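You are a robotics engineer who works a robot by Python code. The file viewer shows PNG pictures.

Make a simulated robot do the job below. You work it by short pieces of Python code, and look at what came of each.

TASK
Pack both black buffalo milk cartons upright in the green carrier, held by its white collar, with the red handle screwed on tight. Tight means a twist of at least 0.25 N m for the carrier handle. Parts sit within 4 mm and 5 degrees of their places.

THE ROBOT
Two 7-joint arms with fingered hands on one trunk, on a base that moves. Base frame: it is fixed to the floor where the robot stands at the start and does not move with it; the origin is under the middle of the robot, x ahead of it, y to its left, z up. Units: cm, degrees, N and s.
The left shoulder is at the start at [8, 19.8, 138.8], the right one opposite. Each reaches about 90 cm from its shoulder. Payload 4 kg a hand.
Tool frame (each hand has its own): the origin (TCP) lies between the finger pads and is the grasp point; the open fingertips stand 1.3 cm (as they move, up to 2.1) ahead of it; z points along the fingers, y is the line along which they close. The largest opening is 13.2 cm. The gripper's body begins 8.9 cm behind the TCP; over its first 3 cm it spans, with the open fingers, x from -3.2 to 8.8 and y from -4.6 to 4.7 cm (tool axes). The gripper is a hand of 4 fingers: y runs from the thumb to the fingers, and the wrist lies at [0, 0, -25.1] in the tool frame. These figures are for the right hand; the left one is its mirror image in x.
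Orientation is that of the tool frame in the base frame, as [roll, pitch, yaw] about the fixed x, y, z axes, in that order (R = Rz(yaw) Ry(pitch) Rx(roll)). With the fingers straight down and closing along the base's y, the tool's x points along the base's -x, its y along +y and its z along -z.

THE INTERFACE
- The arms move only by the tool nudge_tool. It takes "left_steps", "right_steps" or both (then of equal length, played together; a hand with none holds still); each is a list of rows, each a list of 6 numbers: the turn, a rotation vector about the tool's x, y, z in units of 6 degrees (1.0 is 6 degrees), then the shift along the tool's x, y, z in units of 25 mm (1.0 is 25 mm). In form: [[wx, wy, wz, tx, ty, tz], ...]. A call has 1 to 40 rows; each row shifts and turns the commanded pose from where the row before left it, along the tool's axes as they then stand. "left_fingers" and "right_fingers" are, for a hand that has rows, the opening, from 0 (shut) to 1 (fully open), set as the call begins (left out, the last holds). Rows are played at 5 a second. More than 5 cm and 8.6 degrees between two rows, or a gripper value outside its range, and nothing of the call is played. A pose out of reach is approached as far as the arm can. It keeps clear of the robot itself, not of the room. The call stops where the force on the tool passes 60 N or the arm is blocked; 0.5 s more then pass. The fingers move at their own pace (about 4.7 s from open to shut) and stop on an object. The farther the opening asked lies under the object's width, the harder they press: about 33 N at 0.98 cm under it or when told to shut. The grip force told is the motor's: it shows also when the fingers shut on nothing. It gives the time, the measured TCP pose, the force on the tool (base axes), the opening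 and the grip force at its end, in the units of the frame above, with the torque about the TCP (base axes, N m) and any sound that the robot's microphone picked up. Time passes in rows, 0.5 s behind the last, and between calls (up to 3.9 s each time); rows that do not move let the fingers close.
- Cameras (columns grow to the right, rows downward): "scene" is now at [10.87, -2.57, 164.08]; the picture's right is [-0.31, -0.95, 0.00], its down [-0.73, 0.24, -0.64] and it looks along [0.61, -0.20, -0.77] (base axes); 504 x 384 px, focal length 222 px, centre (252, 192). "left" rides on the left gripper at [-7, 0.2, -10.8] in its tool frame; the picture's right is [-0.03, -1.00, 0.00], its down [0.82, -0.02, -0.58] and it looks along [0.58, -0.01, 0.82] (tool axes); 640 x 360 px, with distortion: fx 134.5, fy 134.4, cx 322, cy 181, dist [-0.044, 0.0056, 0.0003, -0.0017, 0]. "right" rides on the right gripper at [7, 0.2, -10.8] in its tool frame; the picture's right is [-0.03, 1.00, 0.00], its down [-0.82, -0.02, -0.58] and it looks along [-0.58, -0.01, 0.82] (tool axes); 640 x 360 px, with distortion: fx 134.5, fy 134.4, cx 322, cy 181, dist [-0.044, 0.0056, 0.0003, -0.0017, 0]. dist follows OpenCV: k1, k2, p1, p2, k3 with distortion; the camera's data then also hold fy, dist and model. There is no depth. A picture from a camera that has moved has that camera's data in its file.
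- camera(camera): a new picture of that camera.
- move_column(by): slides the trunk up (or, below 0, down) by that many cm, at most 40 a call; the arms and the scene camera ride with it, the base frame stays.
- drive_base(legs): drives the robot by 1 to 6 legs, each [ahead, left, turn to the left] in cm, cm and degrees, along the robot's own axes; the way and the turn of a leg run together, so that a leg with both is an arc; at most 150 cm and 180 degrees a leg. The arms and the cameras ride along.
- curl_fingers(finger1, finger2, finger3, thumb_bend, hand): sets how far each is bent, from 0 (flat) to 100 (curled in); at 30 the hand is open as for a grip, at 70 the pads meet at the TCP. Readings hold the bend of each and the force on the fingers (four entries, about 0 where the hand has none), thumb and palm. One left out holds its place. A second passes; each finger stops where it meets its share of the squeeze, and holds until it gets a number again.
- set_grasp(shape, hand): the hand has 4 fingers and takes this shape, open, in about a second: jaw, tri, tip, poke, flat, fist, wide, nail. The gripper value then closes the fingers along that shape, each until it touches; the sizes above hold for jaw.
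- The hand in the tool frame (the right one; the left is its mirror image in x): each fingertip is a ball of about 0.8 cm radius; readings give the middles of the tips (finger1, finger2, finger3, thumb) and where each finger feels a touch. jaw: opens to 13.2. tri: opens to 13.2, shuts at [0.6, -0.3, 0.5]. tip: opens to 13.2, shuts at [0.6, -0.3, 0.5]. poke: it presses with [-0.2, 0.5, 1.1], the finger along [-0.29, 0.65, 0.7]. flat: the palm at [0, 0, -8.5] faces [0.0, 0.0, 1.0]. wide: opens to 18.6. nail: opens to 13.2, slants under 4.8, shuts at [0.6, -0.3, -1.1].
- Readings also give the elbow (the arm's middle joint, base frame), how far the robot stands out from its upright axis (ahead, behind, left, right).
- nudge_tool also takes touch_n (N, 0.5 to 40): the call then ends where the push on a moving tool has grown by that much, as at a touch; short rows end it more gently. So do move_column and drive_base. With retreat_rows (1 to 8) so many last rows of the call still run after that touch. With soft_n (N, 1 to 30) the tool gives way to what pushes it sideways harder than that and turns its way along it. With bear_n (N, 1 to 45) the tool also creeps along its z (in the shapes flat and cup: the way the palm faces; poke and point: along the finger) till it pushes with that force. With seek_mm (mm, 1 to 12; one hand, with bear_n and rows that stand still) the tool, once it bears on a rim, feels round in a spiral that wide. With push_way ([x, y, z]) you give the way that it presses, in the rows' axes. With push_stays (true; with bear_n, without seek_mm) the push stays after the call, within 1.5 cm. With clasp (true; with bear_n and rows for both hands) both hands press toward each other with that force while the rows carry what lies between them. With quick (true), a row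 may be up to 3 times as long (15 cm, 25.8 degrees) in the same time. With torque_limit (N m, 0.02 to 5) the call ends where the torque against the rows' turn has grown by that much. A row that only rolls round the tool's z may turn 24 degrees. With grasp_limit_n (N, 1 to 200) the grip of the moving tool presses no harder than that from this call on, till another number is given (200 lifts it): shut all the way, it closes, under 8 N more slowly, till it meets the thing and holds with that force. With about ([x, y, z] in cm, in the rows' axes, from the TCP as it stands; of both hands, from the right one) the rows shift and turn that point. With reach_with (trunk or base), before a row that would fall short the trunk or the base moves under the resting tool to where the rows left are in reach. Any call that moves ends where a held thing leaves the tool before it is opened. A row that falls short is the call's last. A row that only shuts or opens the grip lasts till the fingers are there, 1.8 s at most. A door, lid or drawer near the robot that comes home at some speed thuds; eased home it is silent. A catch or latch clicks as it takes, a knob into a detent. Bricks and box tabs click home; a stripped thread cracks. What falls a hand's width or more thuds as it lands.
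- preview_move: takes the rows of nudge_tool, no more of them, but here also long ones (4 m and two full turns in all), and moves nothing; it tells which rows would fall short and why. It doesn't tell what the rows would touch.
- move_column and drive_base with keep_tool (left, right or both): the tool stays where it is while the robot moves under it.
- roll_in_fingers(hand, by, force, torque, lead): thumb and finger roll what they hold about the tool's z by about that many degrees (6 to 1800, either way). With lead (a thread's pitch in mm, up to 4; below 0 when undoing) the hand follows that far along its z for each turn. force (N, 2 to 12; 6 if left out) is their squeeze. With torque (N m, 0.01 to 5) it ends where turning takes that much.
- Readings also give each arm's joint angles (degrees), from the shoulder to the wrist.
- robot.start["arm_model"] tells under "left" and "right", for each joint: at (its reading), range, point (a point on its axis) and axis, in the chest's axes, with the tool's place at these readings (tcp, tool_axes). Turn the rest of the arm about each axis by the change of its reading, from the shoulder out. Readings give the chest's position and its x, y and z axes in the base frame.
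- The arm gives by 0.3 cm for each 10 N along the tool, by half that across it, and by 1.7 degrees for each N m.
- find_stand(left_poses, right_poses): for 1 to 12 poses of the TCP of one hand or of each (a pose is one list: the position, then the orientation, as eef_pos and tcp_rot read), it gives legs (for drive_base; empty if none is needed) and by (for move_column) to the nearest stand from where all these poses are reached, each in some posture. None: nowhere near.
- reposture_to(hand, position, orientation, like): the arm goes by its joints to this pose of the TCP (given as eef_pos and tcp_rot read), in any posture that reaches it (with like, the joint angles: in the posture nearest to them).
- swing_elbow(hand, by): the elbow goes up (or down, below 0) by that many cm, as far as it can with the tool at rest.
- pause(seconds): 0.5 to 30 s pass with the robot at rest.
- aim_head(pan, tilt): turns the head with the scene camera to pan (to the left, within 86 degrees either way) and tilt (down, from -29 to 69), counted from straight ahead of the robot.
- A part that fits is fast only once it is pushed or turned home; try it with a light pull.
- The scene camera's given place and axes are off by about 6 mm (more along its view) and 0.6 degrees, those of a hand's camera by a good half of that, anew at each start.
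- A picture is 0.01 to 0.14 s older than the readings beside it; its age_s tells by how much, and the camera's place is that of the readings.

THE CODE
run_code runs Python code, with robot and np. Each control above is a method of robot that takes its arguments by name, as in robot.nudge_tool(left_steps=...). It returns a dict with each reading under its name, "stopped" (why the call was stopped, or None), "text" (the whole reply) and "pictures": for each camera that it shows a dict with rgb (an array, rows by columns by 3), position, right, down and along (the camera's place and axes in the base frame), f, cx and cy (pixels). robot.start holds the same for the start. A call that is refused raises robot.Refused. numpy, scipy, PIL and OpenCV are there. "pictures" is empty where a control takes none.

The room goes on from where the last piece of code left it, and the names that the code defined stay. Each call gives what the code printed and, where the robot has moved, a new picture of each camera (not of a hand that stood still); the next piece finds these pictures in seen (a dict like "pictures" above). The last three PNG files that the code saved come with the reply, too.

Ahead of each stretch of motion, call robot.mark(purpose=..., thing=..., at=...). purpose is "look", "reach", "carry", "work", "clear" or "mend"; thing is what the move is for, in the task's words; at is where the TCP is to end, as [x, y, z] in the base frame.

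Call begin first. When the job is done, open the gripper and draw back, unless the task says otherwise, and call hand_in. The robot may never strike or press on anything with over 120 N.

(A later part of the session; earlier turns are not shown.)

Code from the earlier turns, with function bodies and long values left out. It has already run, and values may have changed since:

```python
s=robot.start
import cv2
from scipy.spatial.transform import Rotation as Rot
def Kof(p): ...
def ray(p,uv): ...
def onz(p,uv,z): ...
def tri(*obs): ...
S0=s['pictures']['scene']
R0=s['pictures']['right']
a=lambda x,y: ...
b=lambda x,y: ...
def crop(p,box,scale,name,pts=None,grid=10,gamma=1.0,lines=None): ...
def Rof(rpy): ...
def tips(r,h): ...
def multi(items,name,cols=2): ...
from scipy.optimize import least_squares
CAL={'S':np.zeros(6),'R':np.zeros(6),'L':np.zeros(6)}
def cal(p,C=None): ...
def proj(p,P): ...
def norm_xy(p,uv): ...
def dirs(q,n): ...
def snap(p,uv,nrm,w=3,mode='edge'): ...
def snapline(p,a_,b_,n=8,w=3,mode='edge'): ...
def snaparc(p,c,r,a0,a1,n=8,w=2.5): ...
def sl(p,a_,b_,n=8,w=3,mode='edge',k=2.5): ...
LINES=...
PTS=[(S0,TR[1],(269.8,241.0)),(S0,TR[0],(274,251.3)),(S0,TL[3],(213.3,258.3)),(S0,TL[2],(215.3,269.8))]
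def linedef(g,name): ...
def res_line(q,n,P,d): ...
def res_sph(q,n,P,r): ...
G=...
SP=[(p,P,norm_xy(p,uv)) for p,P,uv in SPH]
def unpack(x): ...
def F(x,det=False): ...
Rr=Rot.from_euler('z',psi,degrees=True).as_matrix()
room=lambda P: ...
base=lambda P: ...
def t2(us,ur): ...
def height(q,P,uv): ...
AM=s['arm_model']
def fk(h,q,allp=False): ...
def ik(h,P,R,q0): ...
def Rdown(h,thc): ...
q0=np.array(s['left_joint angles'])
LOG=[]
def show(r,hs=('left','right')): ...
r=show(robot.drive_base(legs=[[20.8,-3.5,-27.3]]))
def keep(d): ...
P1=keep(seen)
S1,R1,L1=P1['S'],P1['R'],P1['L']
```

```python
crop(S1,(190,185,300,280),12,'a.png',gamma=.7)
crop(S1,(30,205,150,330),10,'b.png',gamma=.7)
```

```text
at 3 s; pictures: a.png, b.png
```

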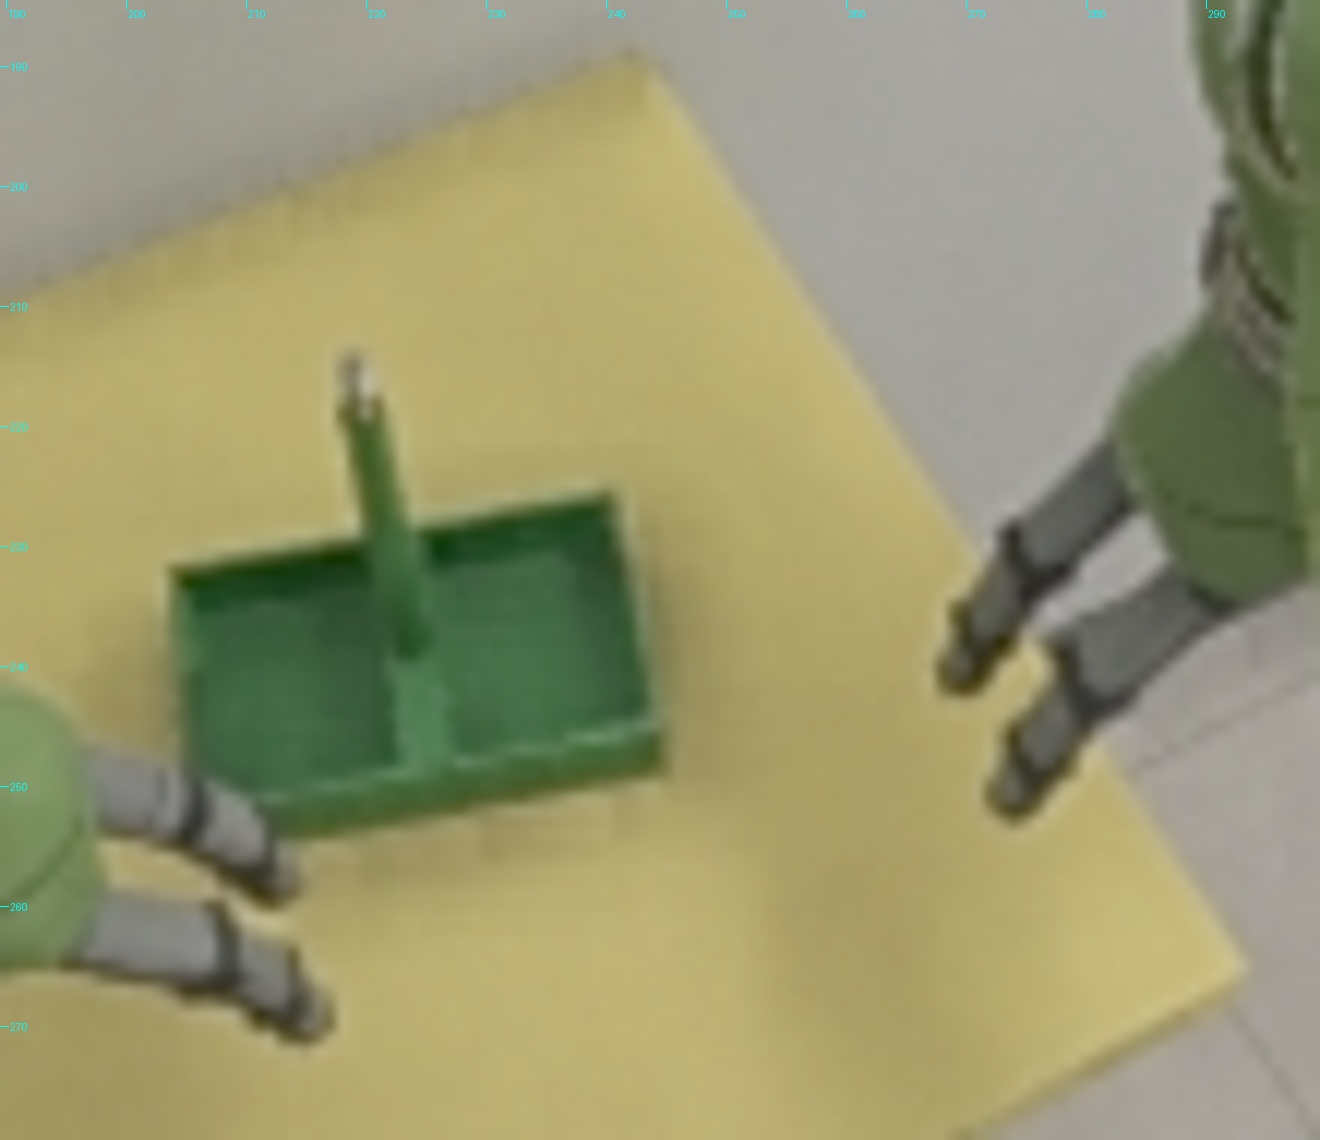

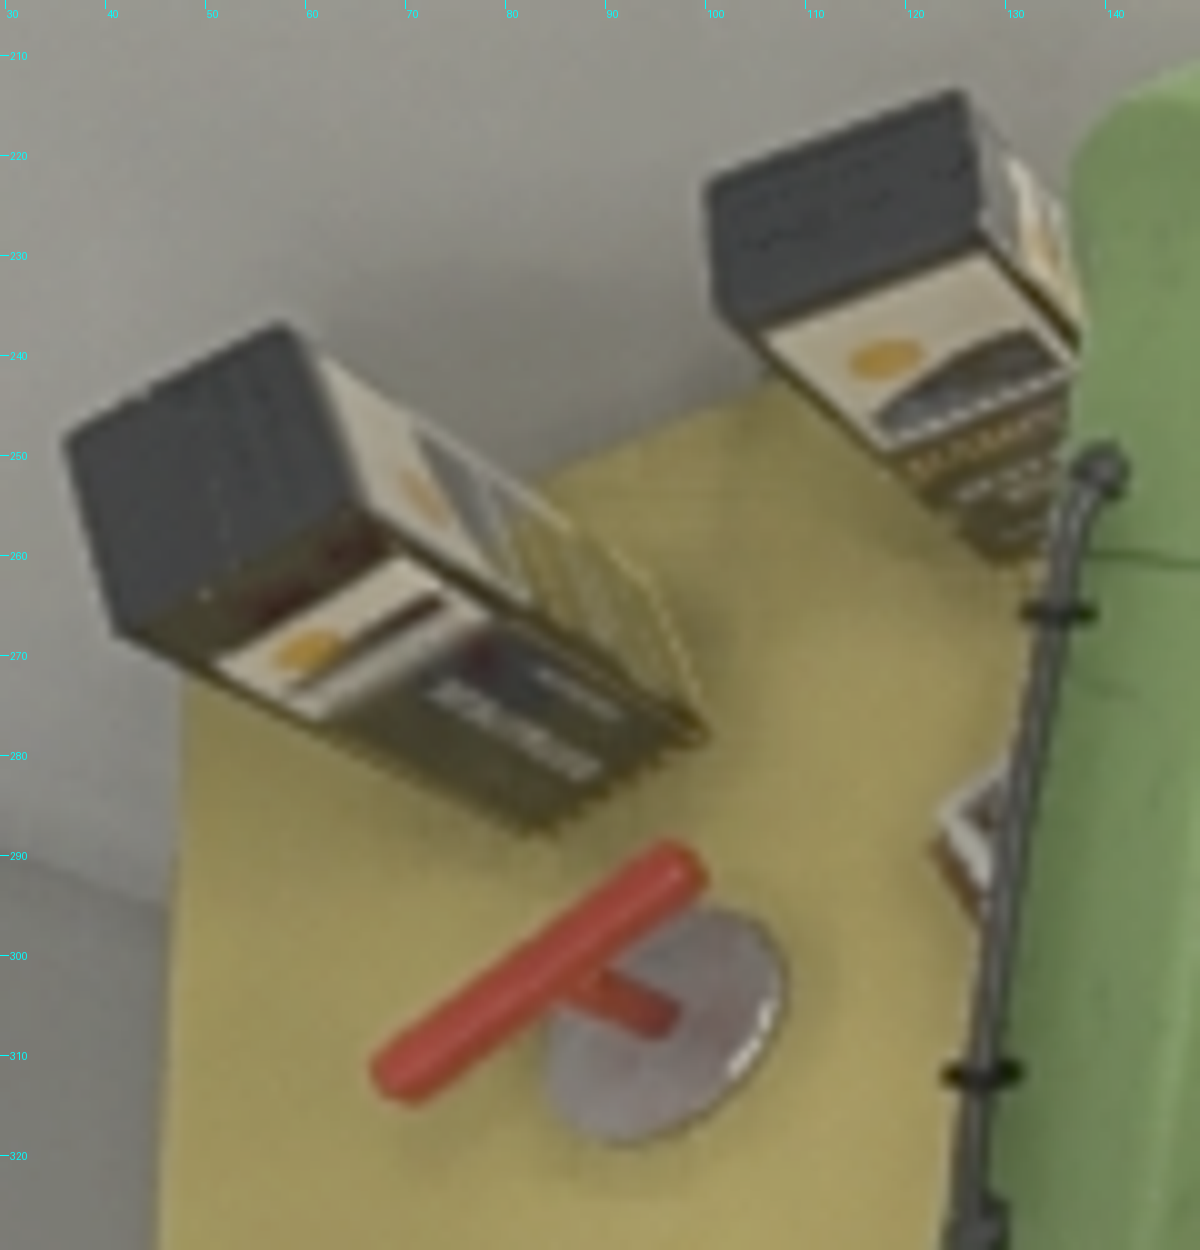

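```python
def OP(g,o_,a_,b_,z):
    y=np.radians(g[o_+'t']);c,s_=np.cos(y),np.sin(y)
    return Rr@np.array([g[o_+'x']+a_*c-b_*s_,g[o_+'y']+a_*s_+b_*c,z])
def cv_(x0,y0,k): return lambda x,y:(x0+x/k-.5,y0+y/k-.5)
G.update(Kx=70.7,Ky=-15.5,Kt=-16,ka=4.4,kb=7.35,kh=3,kw=.25,kd=.7,kdh=2.8,pr=.7,pz=100.5,sr=.3,sz=103.1,
 Ax=81.8,Ay=32.5,At=10.5,Bx=82.8,By=15.1,Bt=-.5,ca=3.75,cb=2.85,ch=19.4,
 Cx=68.3,Cy=12.2,Ct=19,Ca=4.75,Cb=7.65,Cz=86.7,Cth=1,Cwa=4.1,Cwb=7.1,Cd=.7,Hx=69.1,Hy=30.85,Ht=20,hr=.65,dr=3.6,dz=.4)
Kp=lambda i,j,t:(lambda g:OP(g,'K',i*g['ka'],j*g['kb'],g['zt']+t*g['kh']))
Ki=lambda i,j:(lambda g:OP(g,'K',i*(g['ka']-g['kw']),j*(g['kb']-g['kw']),g['zt']+g['kh']))
Kd=lambda i,j:(lambda g:OP(g,'K',i*(g['ka']-g['kw']),j*g['kd'],g['zt']+g['kdh']))
Kc=lambda k:(lambda g:OP(g,'K',0,0,g[k]))
Ap=lambda i,j,t:(lambda g:OP(g,'A',i*g['ca'],j*g['cb'],g['zt']+t*g['ch']))
Bp=lambda i,j,t:(lambda g:OP(g,'B',i*g['cb'],j*g['ca'],g['zt']+t*g['ch']))
Cp=lambda i,j,t:(lambda g:OP(g,'C',i*g['Ca'],j*g['Cb'],g['Cz']-(1-t)*g['Cth']))
Cw=lambda i,j,t:(lambda g:OP(g,'C',i*g['Cwa'],j*g['Cwb'],g['Cz']-(1-t)*g['Cth']))
Cd=lambda i,j,t:(lambda g:OP(g,'C',i*g['Cwa'],j*g['Cd'],g['Cz']-(1-t)*g['Cth']))
Hc=lambda dz:(lambda g:OP(g,'H',0,0,g['zt']+dz))
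OBS=[]
def opt(p,f,uv,sg=.5,tag=''): OBS.append((p,'pt',f,np.array(uv,float),sg,tag))
def oln(p,f1,f2,uv,sg=.4,tag=''): OBS.append((p,'ln',(f1,f2),norm_xy(p,uv),sg,tag))
def ocy(p,f1,f2,rk,uv,sg=.4,tag=''): OBS.append((p,'cy',(f1,f2,rk),norm_xy(p,uv),sg,tag))
def oroom(p,nm,uv,sg=.5): OBS.append((p,'room',nm,norm_xy(p,uv),sg,nm))
for p,nm,uv in LINES: oroom(p,nm,uv)
for p,P,n in SP: OBS.append((p,'sph',P,n,.8,'tip'))
for p,P,uv in PTS: opt(p,(lambda P:lambda g:P)(P),uv,.7,'tip')
la=cv_(30,0,5.5);lb=cv_(345,0,8);rc=cv_(360,100,5.3);sa=cv_(190,185,12);sb=cv_(30,205,10)
for p,f,uv in[(S0,Kp(-1,1,1),(267.8,200.3)),(S0,Kp(1,1,1),(272,185.6)),(S0,Kp(-1,1,0),(267.3,204.6)),
 (R0,Kp(-1,1,1),(317,227.5)),(R0,Kp(1,1,1),(302,242)),(R0,Kp(-1,1,0),(316.8,219)),(R0,Kp(-1,-1,0),(269.5,200)),(R0,Kp(1,-1,1),(256,226.5)),
 (L1,Kp(-1,1,0),lb(88,527)),(L1,Kp(-1,-1,1),lb(930,686)),(L1,Kd(-1,1),lb(528,552)),(L1,Kd(-1,-1),lb(604,571)),
 (R1,Kp(-1,-1,0),rc(128,364)),(R1,Kp(-1,1,0),rc(440,390)),(R1,Kp(-1,1,1),rc(494,433)),(R1,Kp(1,-1,0),rc(64,517)),(R1,Kp(1,-1,1),rc(86,564)),
 (S1,Kp(1,1,1),sa(165,563)),(S1,Kp(1,-1,1),sa(617,486)),(S1,Kp(-1,-1,0),sa(668,772))]: opt(p,f,uv,tag='K')
for p,f,uv in[(R1,Kc('sz'),rc(622,930)),(R1,Kc('pz'),rc(545,830)),(S1,Kc('sz'),sa(353,362)),(S0,Kc('sz'),(291.3,170))]: opt(p,f,uv,tag='stud')
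def sn(p,c,a_,b_,n=5,w=1.5,mode='edge'): return snapline(p,c(*a_),c(*b_),n,w,mode)
oln(L1,Ki(-1,-1),Ki(1,-1),sn(L1,lb,(935,635),(1285,30)),tag='Kin')
oln(L1,Ki(-1,1),Ki(1,1),sn(L1,lb,(168,450),(265,30),w=1),tag='Kin')
oln(L1,Kp(-1,1,1),Kp(1,1,1),sn(L1,lb,(148,450),(243,30),w=1),tag='Kout')
oln(L1,Ki(-1,1),Ki(-1,-1),sn(L1,lb,(200,487),(890,648),w=1),tag='Kin')
oln(L1,Kp(-1,1,0),Kp(-1,-1,0),sn(L1,lb,(130,538),(760,680)),tag='Kbot')
oln(L1,Kd(-1,1),Kd(1,1),np.vstack([sn(L1,lb,(540,520),(630,280),3),sn(L1,lb,(700,90),(728,20),2)]),tag='Kd')
oln(L1,Kd(-1,-1),Kd(1,-1),np.vstack([sn(L1,lb,(618,545),(680,400),3),sn(L1,lb,(815,75),(838,20),2)]),tag='Kd')
for p,uv in[(L1,sn(L1,lb,(720,150),(940,20))),(L1,sn(L1,lb,(720,280),(1030,130))),(R1,sn(R1,rc,(390,605),(555,808))),(R1,sn(R1,rc,(380,652),(510,825)))]: ocy(p,Kc('zt'),Kc('pz'),'pr',uv,tag='post')
for p,uv in[(R1,sn(R1,rc,(568,840),(625,915),4)),(R1,sn(R1,rc,(545,845),(600,922),4))]: ocy(p,Kc('zt'),Kc('pz'),'sr',uv,tag='studr')
for p,f,uv in[(S0,Ap(-1,1,0),(177.8,190.5)),(S0,Ap(-1,-1,0),(190,188.7)),(S0,Ap(-1,1,1),(165.3,159)),(S0,Ap(1,-1,1),(179,145.3)),(S0,Ap(1,1,1),(165,147.3)),
 (S1,Ap(1,1,1),sb(62,440)),(S1,Ap(1,-1,1),sb(286,320)),(S1,Ap(-1,1,1),sb(113,632)),(S1,Ap(-1,1,0),sb(535,838)),(S1,Ap(-1,-1,0),sb(712,738)),(L1,Ap(-1,-1,0),la(292,135)),(L1,Ap(-1,1,0),la(175,248))]: opt(p,f,uv,.7,tag='A')
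for p,f,uv in[(S0,Bp(-1,1,0),(211.7,186)),(S0,Bp(-1,-1,0),(227.2,186)),(S0,Bp(-1,1,1),(205,155.0)),(S0,Bp(1,-1,1),(224.3,145.6)),(S0,Bp(1,1,1),(206.3,145.7)),
 (S1,Bp(1,1,1),sb(702,183)),(S1,Bp(1,-1,1),sb(963,88)),(S1,Bp(-1,1,1),sb(715,310)),(R1,Bp(1,-1,0),rc(669,581)),(R1,Bp(-1,-1,0),rc(727,505)),(R1,Bp(1,-1,1),rc(1312,1052))]: opt(p,f,uv,.7,tag='B')
oln(R1,Bp(1,-1,0),Bp(1,-1,1),sn(R1,rc,(720,620),(1280,1028),8),tag='B')
for p,f,uv in[(L1,Cp(1,-1,1),la(1140,50)),(L1,Cp(1,1,1),la(720,470)),(L1,Cp(-1,1,1),la(1015,782)),(L1,Cp(-1,-1,1),la(1415,515)),
 (L1,Cd(1,-1,1),la(945,291)),(L1,Cd(1,1,1),la(902,332)),(L1,Cd(-1,1,1),la(1153,657)),(L1,Cd(-1,-1,1),la(1197,627)),(L1,Cd(1,-1,0),la(978,300)),(L1,Cw(1,1,0),la(789,484)),(L1,Cw(1,1,1),la(752,483)),(L1,Cw(-1,-1,1),la(1378,503)),(L1,Cp(0,0,1),la(1057,490)),
 (R1,Cp(-1,1,1),rc(1398,147)),(R1,Cp(1,-1,1),rc(745,506)),(R1,Cp(1,-1,0),rc(722,490)),(R1,Cp(-1,-1,0),rc(762,333)),(R1,Cp(0,0,1),rc(990,358)),(S0,Cp(0,0,1),(222.9,200.9))]: opt(p,f,uv,.6,tag='C')
for p,uv in[(L1,sn(L1,la,(425,577),(545,570))),(L1,sn(L1,la,(380,642),(580,616)))]: ocy(p,Hc(0),Hc(5),'hr',uv,tag='stem')
def ocirc(p,f,rk,uv,sg=.5,tag=''): OBS.append((p,'ci',(f,rk),norm_xy(p,uv),sg,tag))
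Hd=lambda g:OP(g,'H',0,0,g['zt']+g['dz'])
ocirc(L1,Hd,'dr',[la(*x) for x in[(428,505),(440,472),(475,457),(520,463),(597,507),(660,570),(699,640),(690,692),(650,706),(590,692),(530,655),(445,555)]],tag='disc')
ocirc(S1,Hd,'dr',[sb(*x) for x in[(730,910),(770,935),(782,985),(750,1070),(680,1128),(620,1143),(565,1120),(546,1060)]],.7,tag='disc')
def ores(ob,q,g):
    p,k,f,d,sg,tag=ob
    if k=='pt': r=proj(q,f(g))[0]-d
    elif k=='room': r=res_line(q,d,*linedef(g,f))
    elif k=='ln': A_=f[0](g);r=res_line(q,d,A_,f[1](g)-A_)
    elif k=='sph': r=res_sph(q,d,f,g['rt'])
    elif k=='cy':
        A_=f[0](g);ax=f[1](g)-A_;ax/=np.linalg.norm(ax);v=dirs(q,d);N=np.cross(v,ax);sn_=np.linalg.norm(N,axis=1);w=A_-q['position']
        D=np.linalg.norm(np.cross(w,ax))/sn_;r=(np.abs(N@w)/sn_-g[f[2]])/D*q['f']
    elif k=='ci':
        c=f[0](g);v=dirs(q,d);t=(c[2]-q['position'][2])/v[:,2];X=q['position']+v*t[:,None];r=(np.linalg.norm(X-c,axis=1)-g[f[1]])/t*q['f']
    return r/sg
PD={}
def calp(p,C=None,pd=None):
    C=C or CAL;d=(pd if pd is not None else PD).get(id(p),0)
    return cal(p,{p['cam']:C[p['cam']]+d})
def solve(obs,gk,cams=True,pics=True,verbose=True,prior={}):
    ps=list({id(o_[0]):o_[0] for o_ in obs}.values());nc=18 if cams else 0;npd=6*len(ps) if pics else 0
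    def un(x):
        C={'S':x[:6],'R':x[6:12],'L':x[12:18]} if cams else CAL
        pd={id(p):x[nc+6*i:nc+6*i+6] for i,p in enumerate(ps)} if pics else PD
        g=dict(G);g.update(zip(gk,x[nc+npd:]));return C,pd,g
    g0=np.array([G[k] for k in gk],float);sg0=np.array([prior.get(k,20) for k in gk])
    def F(x,det=False):
        C,pd,g=un(x);Q={id(p):calp(p,C,pd) for p in ps};Q0={}
        r=[]
        for ob in obs:
            if ob[1]=='sph':
                if id(ob[0]) not in Q0: Q0[id(ob[0])]=cal(ob[0],C)
                r.append(ores(ob,Q0[id(ob[0])],g))
            else: r.append(ores(ob,Q[id(ob[0])],g))
        if det: return r
        if cams: r+=[C['S']/[.6,.6,.6,.6,.6,1],C['R']/.35,C['L']/.35]
        if pics: r+=[v/[.1,.1,.1,.05,.05,.05] for v in pd.values()]
        r.append((x[nc+npd:]-g0)/sg0)
        return np.concatenate(r)
    x0=np.r_[np.r_[CAL['S'],CAL['R'],CAL['L']][:nc],np.concatenate([PD.get(id(p),np.zeros(6)) for p in ps])[:npd],g0]
    so=least_squares(F,x0,loss='soft_l1',max_nfev=30,x_scale='jac')
    C,pd,g=un(so.x);CAL.update(C);PD.update(pd);G.update(g)
    sd=np.sqrt(np.diag(np.linalg.inv(so.jac.T@so.jac)))
    if cams: print(C)
    print(' '.join(f"{k}={g[k]:.2f}({e:.2f})" for k,e in zip(gk,sd[nc+npd:])))
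    for i,(ob,r) in enumerate(zip(obs,F(so.x,True))):
        if verbose and np.abs(r).max()>(1.7 if verbose is True else verbose): print(i,ob[0]['cam'],ob[1],ob[5],r*ob[4])
import time;t0=time.time()
solve(OBS,list(G));print(time.time()-t0);print(list(PD.values()))
```

```text
{'S': array([-0.84,  0.18, -0.02, -0.05,  0.63, -0.73]), 'R': array([-0.31,  0.3 , -0.15,  0.45,  0.05, -0.23]), 'L': array([ 0.46, -0.01, -0.02,  0.18,  0.28,  0.38])}
psi=-17.32(0.12) zt=83.50(0.12) front=50.24(0.06) back=91.95(0.22) left=45.33(0.26) right=-34.23(0.17) t_x=26.27(0.24) t_x2=85.49(0.34) t_y=-1.91(0.22) t_y2=-61.08(0.27) bb_bot=91.30(0.32) lb_bot=55.95(0.24) hb=9.78(0.76) tb=1.54(0.42) rt=0.80(0.04) Kx=70.76(0.07) Ky=-15.59(0.06) Kt=-16.32(0.22) ka=4.45(0.04) kb=7.40(0.03) kh=3.22(0.09) kw=0.31(0.03) kd=0.74(0.03) kdh=3.24(0.11) pr=0.66(0.02) pz=100.80(0.11) sr=0.31(0.05) sz=103.28(0.10) Ax=81.41(0.16) Ay=32.24(0.19) At=12.92(0.63) Bx=82.39(0.17) By=14.93(0.16) Bt=-1.60(1.39) ca=3.76(0.07) cb=2.79(0.06) ch=20.12(0.10) Cx=68.48(0.09) Cy=12.12(0.12) Ct=18.80(0.23) Ca=4.65(0.04) Cb=7.52(0.05) Cz=86.86(0.15) Cth=1.08(0.07) Cwa=4.08(0.04) Cwb=7.07(0.08) Cd=0.79(0.04) Hx=68.96(0.12) Hy=30.54(0.28) Ht=20.00(20.00) hr=0.68(0.04) dr=3.45(0.05) dz=0.87(0.21)
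1 S room back [-1.02  0.44  0.44  0.03 -0.07  0.02  0.11  0.  ]
59 L pt K [-0.32  1.15]
60 L pt K [0.15 1.18]
84 R cy studr [ 0.35  0.3  -0.9  -0.82]
85 R cy studr [ 0.26  0.1   0.4  -0.9 ]
109 R ln B [ 0.19  0.18  0.09 -0.31 -0.97 -0.59  0.3   0.35]
113 L pt C [-1.75  0.36]
7.958815097808838
[array([-0.02,  0.  ,  0.01, -0.  ,  0.01,  0.  ]), array([-0.06,  0.04,  0.01, -0.01,  0.01, -0.04]), array([ 0.02,  0.04,  0.05,  0.01, -0.  , -0.02]), array([ 0.01, -0.05, -0.05, -0.02, -0.01,  0.02]), array([ 0.02, -0.03, -0.01,  0.01, -0.01,  0.01]), array([ 0.  ,  0.  , -0.01,  0.  , -0.  , -0.  ])]
at 3 s; pictures: none, as the robot has not moved
```

```python
def boxedges(f):
    E=[]
    for t in(0,1): E+=[(f(-1,-1,t),f(1,-1,t)),(f(1,-1,t),f(1,1,t)),(f(1,1,t),f(-1,1,t)),(f(-1,1,t),f(-1,-1,t))]
    E+=[(f(i,j,0),f(i,j,1)) for i in(-1,1) for j in(-1,1)]
    return E
def wire(p,E,g=None):
    q=calp(p);g=g or G;out=[]
    for f1,f2 in E:
        A_,B_=(f1(g),f2(g)) if callable(f1) else (np.array(f1),np.array(f2))
        P=A_+(B_-A_)*np.linspace(0,1,12)[:,None]
        ok=((P-q['position'])@q['along'])/np.linalg.norm(P-q['position'],axis=1)>.3
        if ok.sum()>1: out.append(proj(q,P[ok]))
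    return out
G.update(ha=.8,hb_=4,hz=92,hh=1.8,hrr=.3)
Hp=lambda i,j,t:(lambda g:OP(g,'H',i*g['ha'],j*g['hb_'],g['hz']-(1-t)*g['hh']))
def redmask(p):
    im=p['rgb'].astype(float);return (im[...,0]-im[...,1])/(im.sum(2)/3+10)
def contour(field,box,level,k=6):
    x0,y0,x1,y1=box;f=cv2.resize(field[y0:y1,x0:x1].astype(np.float32),None,fx=k,fy=k,interpolation=cv2.INTER_CUBIC)
    cs,_=cv2.findContours((f>level).astype(np.uint8),cv2.RETR_EXTERNAL,cv2.CHAIN_APPROX_NONE);c=max(cs,key=len)[:,0]
    return (c+.5)/k-.5+[x0,y0]
def sdf_handle(X,g):  # X local: a,b,z measured down from top =0
    d=np.abs(np.stack([X[...,0],X[...,1],X[...,2]+g['hh']/2],-1))-(np.array([g['ha'],g['hb_'],g['hh']/2])-g['hrr'])
    d1=np.linalg.norm(np.maximum(d,0),axis=-1)+np.minimum(d.max(-1),0)-g['hrr']
    e=np.stack([np.hypot(X[...,0],X[...,1])-g['hr'],np.abs(X[...,2]+g['hl']/2+.25)-g['hl']/2+.25],-1)
    d2=np.linalg.norm(np.maximum(e,0),axis=-1)+np.minimum(e.max(-1),0)
    return np.minimum(d1,d2)
def sil_res(q,n,O,Rm,sdf,g,span=7):
    v=dirs(q,n)@Rm;o_=(q['position']-O)@Rm;D=np.linalg.norm(o_+[0,0,3]);t=D+np.linspace(-span,span,141)
    return sdf(o_+v[:,None,:]*t[None,:,None],g).min(1)/D*q['f']
rg=lambda p:p['rgb'][...,0].astype(float)-p['rgb'][...,1]
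HS=[(p,norm_xy(p,contour(rg(p),bx,lv)[::8])) for p,bx,lv in[(L1,(30,80,145,140),38),(S1,(60,280,105,320),45),(S0,(162,185,195,210),50)]]
G['hl']=7.8
hk=['Hx','Hy','Ht','ha','hb_','hz','hh','hrr','hr','hl']
def Fh(x):
    g=dict(G);g.update(zip(hk,x));O=OP(g,'H',0,0,g['hz']);Rm=Rr@Rot.from_euler('z',g['Ht'],degrees=True).as_matrix()
    return np.concatenate([sil_res(calp(p),n,O,Rm,sdf_handle,g) for p,n in HS])/.4
so=least_squares(Fh,[G[k] for k in hk],loss='soft_l1',diff_step=1e-4);print(dict(zip(hk,so.x.round(2))),so.fun.std()*.4);G.update(zip(hk,so.x))
ALL=boxedges(Kp)+boxedges(Ap)+boxedges(Bp)+boxedges(Cp)+boxedges(Hp)+[(Kc('zt'),Kc('sz')),(Hc(0),Hc(7))]
crop(S1,(30,200,260,325),6.5,'a.png',lines=wire(S1,ALL),gamma=.7)
crop(L1,(20,0,520,160),3.1,'b.png',lines=wire(L1,ALL),gamma=.7,grid=20)
crop(R1,(360,100,640,310),5,'c.png',lines=wire(R1,ALL),gamma=.7)
```

```text
{'Hx': np.float64(68.93), 'Hy': np.float64(30.55), 'Ht': np.float64(18.77), 'ha': np.float64(0.69), 'hb_': np.float64(4.24), 'hz': np.float64(91.76), 'hh': np.float64(1.7), 'hrr': np.float64(-0.11), 'hr': np.float64(0.53), 'hl': np.float64(6.73)} 0.19694627843615126
at 3 s; pictures: a.png, b.png, c.png
```

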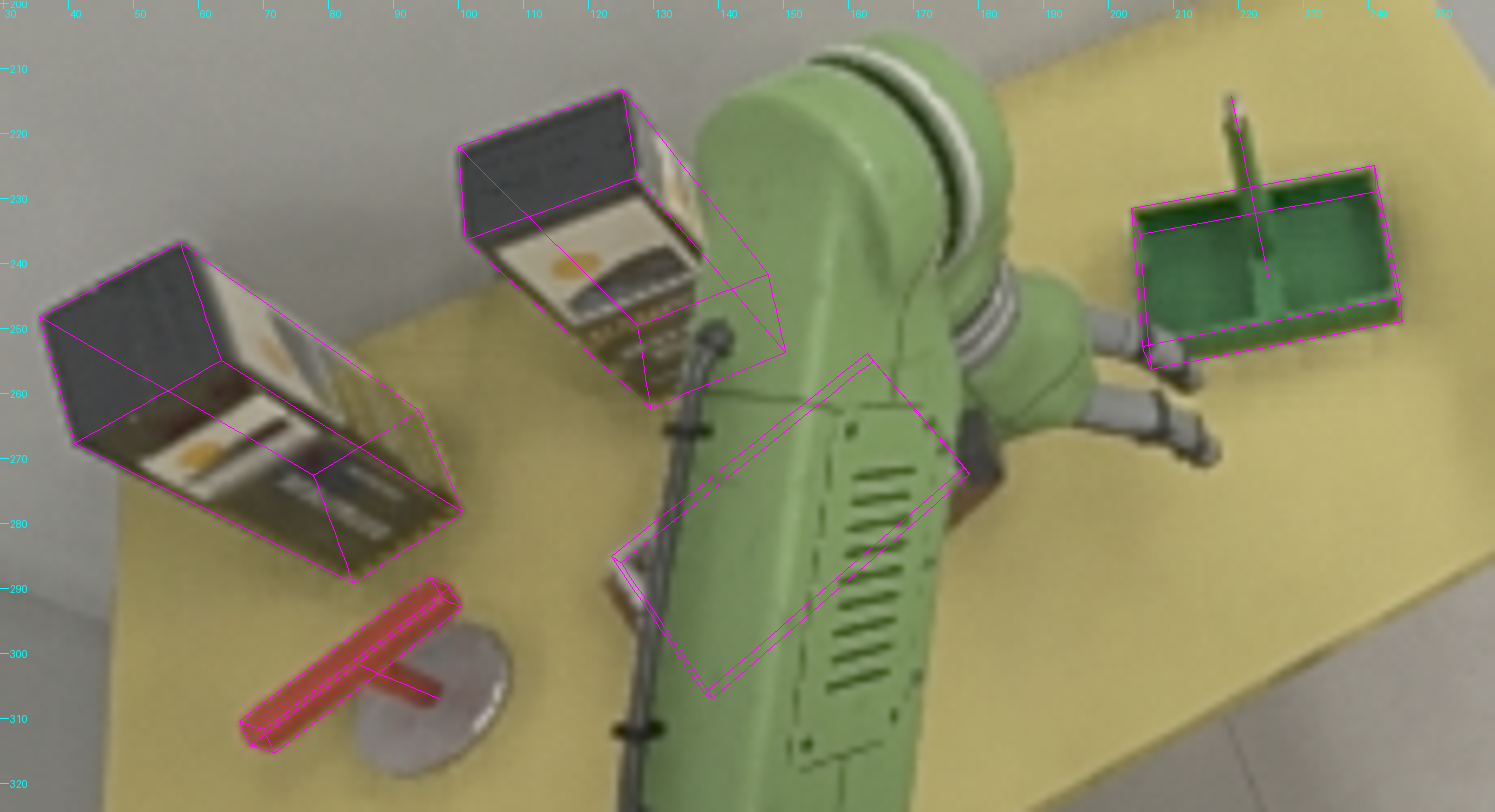

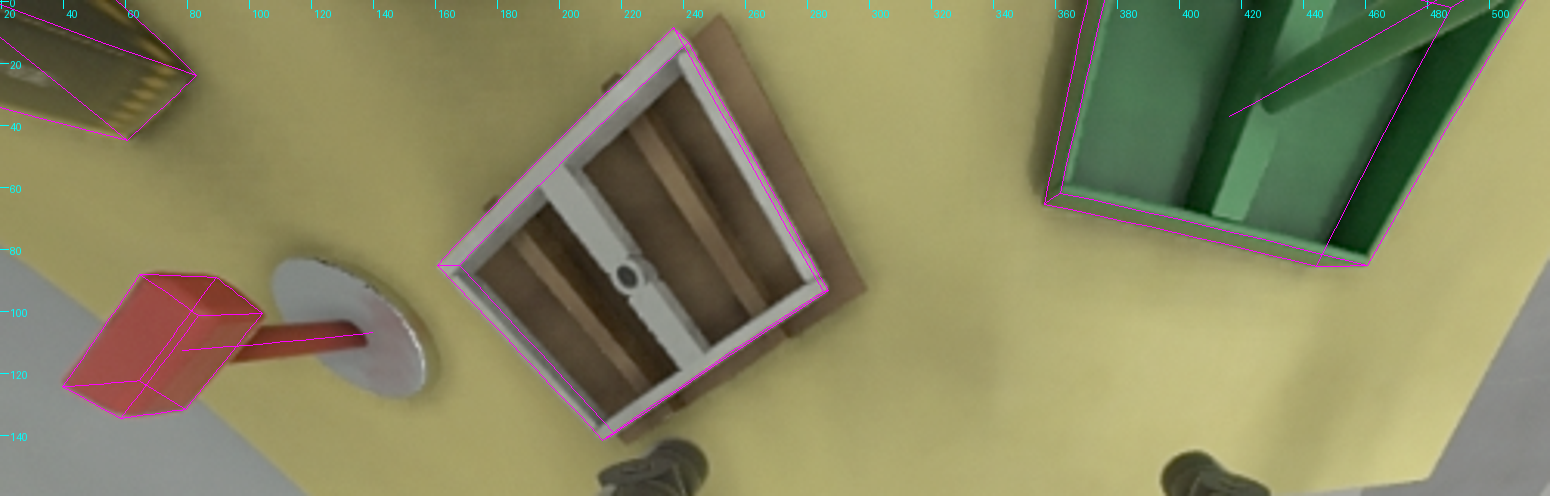

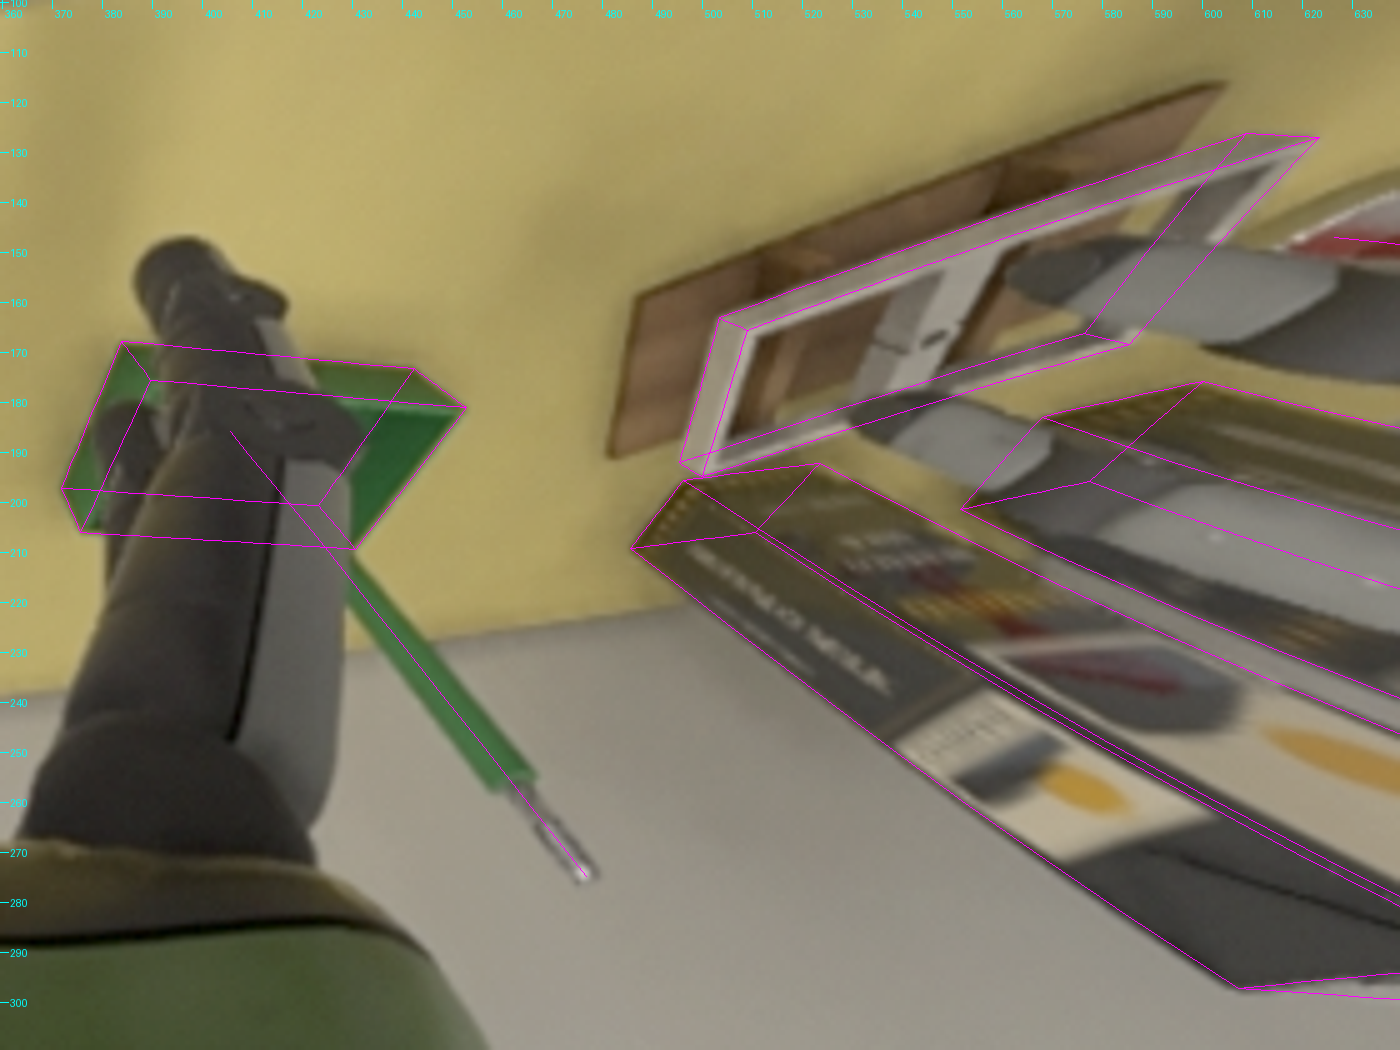

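```python
from scipy.ndimage import gaussian_filter1d
def state(): return LOG[-1]
def pose(h,r=None):
    if r is None: r=[x for x in LOG if h+'_eef_pos' in x][-1]
    return room(r[h+'_eef_pos']),Rr.T@Rof(r[h+'_tcp_rot'])
def thc_of(h,R): c=-R[:,0] if h=='left' else R[:,0];return np.degrees(np.arctan2(c[1],c[0]))
def rows_of(Ps,Rs):
    out=[]
    for i in range(1,len(Ps)):
        w=np.degrees(Rot.from_matrix(Rs[i-1].T@Rs[i]).as_rotvec())/6;t=Rs[i-1].T@(Ps[i]-Ps[i-1])/2.5
        out.append([float(v) for v in np.r_[w,t]])
    return out
def curve(W,rad=4):
    W=[np.array(w,float) for w in W];pts=[W[0]]
    for i in range(1,len(W)-1):
        a_,b_=W[i-1]-W[i],W[i+1]-W[i];la_,lb_=np.linalg.norm(a_),np.linalg.norm(b_);r_=rad[i-1] if np.ndim(rad) else rad
        p0=W[i]+a_/la_*min(r_,la_/2);p2=W[i]+b_/lb_*min(r_,lb_/2)
        pts+=[(1-t)**2*p0+2*t*(1-t)*W[i]+t*t*p2 for t in np.linspace(0,1,20)]
    pts=np.array(pts+[W[-1]]);sl_=np.r_[0,np.cumsum(np.linalg.norm(np.diff(pts,axis=0),axis=1))]
    return pts,sl_
def ease(u,e=.2):
    u=np.clip(u,0,1);v=1/(1-e)
    return np.where(u<e,v*u*u/(2*e),np.where(u>1-e,1-v*(1-u)**2/(2*e),v*(u-e/2)))
def plan(h,W,R1_=None,n=10,yaw=0,rad=4,rwin=(0,1),e=.2,start=None):
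    P0,R0_=start or pose(h);pts,sl_=curve([P0]+list(W),rad);u=np.linspace(0,1,n+1);sv=ease(u,e)*sl_[-1]
    Ps=np.stack([np.interp(sv,sl_,pts[:,k]) for k in range(3)],1)
    if R1_ is None: R1_=R0_
    Rz=lambda a_:Rot.from_euler('z',a_,degrees=True).as_matrix()
    rem=Rot.from_matrix(R0_.T@Rz(-yaw)@R1_).as_rotvec();k=ease((u-rwin[0])/(rwin[1]-rwin[0]),.12)
    Rs=[Rz(yaw*t)@R0_@Rot.from_rotvec(rem*t).as_matrix() for t in k]
    rows=rows_of(Ps,Rs);A_=np.array(rows)
    print('plan',h,'len %.1f maxstep %.2f cm %.1f deg'%(sl_[-1],np.linalg.norm(A_[:,3:],axis=1).max()*2.5,np.linalg.norm(A_[:,:3],axis=1).max()*6))
    return rows,Ps,Rs
def mark(pu,th,P): robot.mark(purpose=pu,thing=th,at=[round(float(v),2) for v in base(P)])
gB=np.array([G['Bx'],G['By'],100.4])
rows,Ps,Rs=plan('left',[[70,7,108],gB+[0,0,8.5],gB],Rdown('left',180+G['Bt']),n=33,yaw=188,rad=[8,3],rwin=(0,.78),e=.15)
for P,R in zip(Ps,Rs): print(P,round(thc_of('left',R)))
print(robot.preview_move(left_steps=rows)['text'])
```

```text
plan left len 37.5 maxstep 1.34 cm 8.3 deg
[59.87 -0.72 98.57] -10
[59.96 -0.65 98.65] -8
[60.21 -0.45 98.89] -4
[60.65 -0.12 99.29] 2
[61.25  0.34 99.85] 11
[ 62.02   0.93 100.58] 19
[ 62.88   1.58 101.37] 27
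[ 63.73   2.23 102.17] 36
[ 64.59   2.88 102.96] 44
[ 65.44   3.53 103.75] 52
[ 66.33   4.19 104.49] 61
[ 67.25   4.87 105.18] 69
[ 68.21   5.56 105.81] 77
[ 69.19   6.26 106.38] 85
[ 70.2    6.97 106.89] 94
[ 71.24   7.68 107.34] 102
[ 72.3    8.4  107.71] 110
[ 73.38   9.13 108.01] 119
[ 74.47   9.85 108.24] 127
[ 75.59  10.57 108.39] 135
[ 76.71  11.29 108.49] 144
[ 77.83  12.01 108.57] 152
[ 78.95  12.73 108.65] 160
[ 80.07  13.45 108.73] 168
[ 81.18  14.16 108.53] 174
[ 82.04  14.7  107.7 ] 178
[ 82.37  14.92 106.44] 178
[ 82.39  14.93 105.11] 178
[ 82.39  14.93 103.77] 178
[ 82.39  14.93 102.56] 178
[ 82.39  14.93 101.61] 178
[ 82.39  14.93 100.94] 178
[ 82.39  14.93 100.53] 178
[ 82.39  14.93 100.4 ] 178
every row is in reach
left fingertips at the last pose, as now bent (base frame): [[78.8, -16.4, 100.1], [82.2, -17.6, 100.1], [87.0, -3.6, 100.1], [83.6, -2.4, 100.1]]
at 3 s; pictures: scene
```

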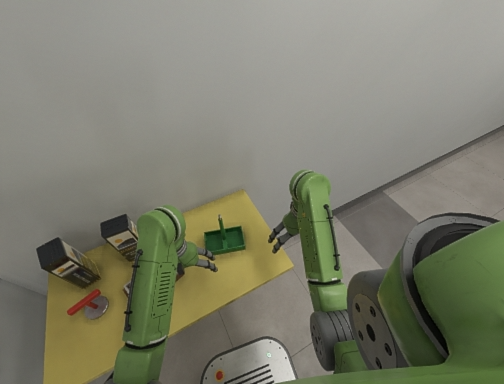

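```python
mark('reach','first milk carton',gB)
r=show(robot.nudge_tool(left_steps=rows,left_fingers=0.8));print(r['left_fingertips'],r['chest position'])
```

```text
t 10.7 stopped None {}
  left room [ 81.98  15.03 100.6 ] rot [-180.0, -0.3, -19.1] F [-0.7, 0.0, -0.2] M [0.01, -0.01, -0.02] w 10.41 gf 0.0 ff [0.0, 0.0, 0.0, 0.1, 0.0, 0.0] q [8.7, 15.5, 41.3, 58.0, 116.6, 152.0, 25.8]
  right room [ 53.86 -33.96  98.7 ] rot [-179.9, -0.1, 153.0] F [-0.3, 0.5, -0.3] M [0.0, 0.0, -0.04] w 13.21 gf 0.2 ff [0.1, 0.0, 0.1, 0.0, 0.0, 0.1] q [11.6, -37.3, 68.8, 86.0, 107.7, 161.9, 6.1]
[[-1.72, 6.07, 0.56], [1.77, 6.15, 0.49], [1.81, -6.07, 0.45], [-1.77, -6.13, 0.58]] [19.38, -8.25, 138.77]
at 11 s; pictures: scene, left
```

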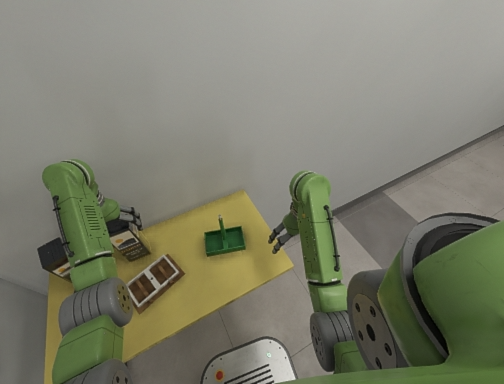

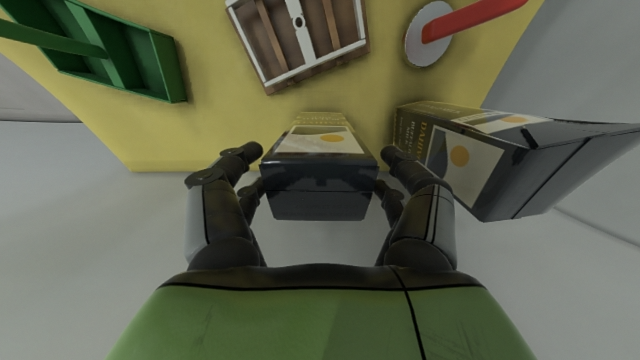

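```python
P2=keep(seen);S2,L2=P2['S'],P2['L']
rr=robot.camera(camera='right');print([k for k in rr]);R2=keep(rr['pictures'])['R']
print(R2['position'],R1['position'],L2['position'])
crop(L2,(200,90,440,240),6,'a.png',lines=wire(L2,ALL),gamma=.6)
crop(L2,(380,0,640,235),5,'b.png',lines=wire(L2,ALL),gamma=.6)
crop(L2,(0,0,380,120),4,'c.png',lines=wire(L2,ALL),gamma=.6,grid=20)
```

```text
['stopped', 'text', 'taken', 'pictures']
[ 35.13 -45.21 109.32] [ 35.26 -45.37 109.45] [ 76.12  -7.8  111.3 ]
at 11 s; pictures: a.png, b.png, c.png
```

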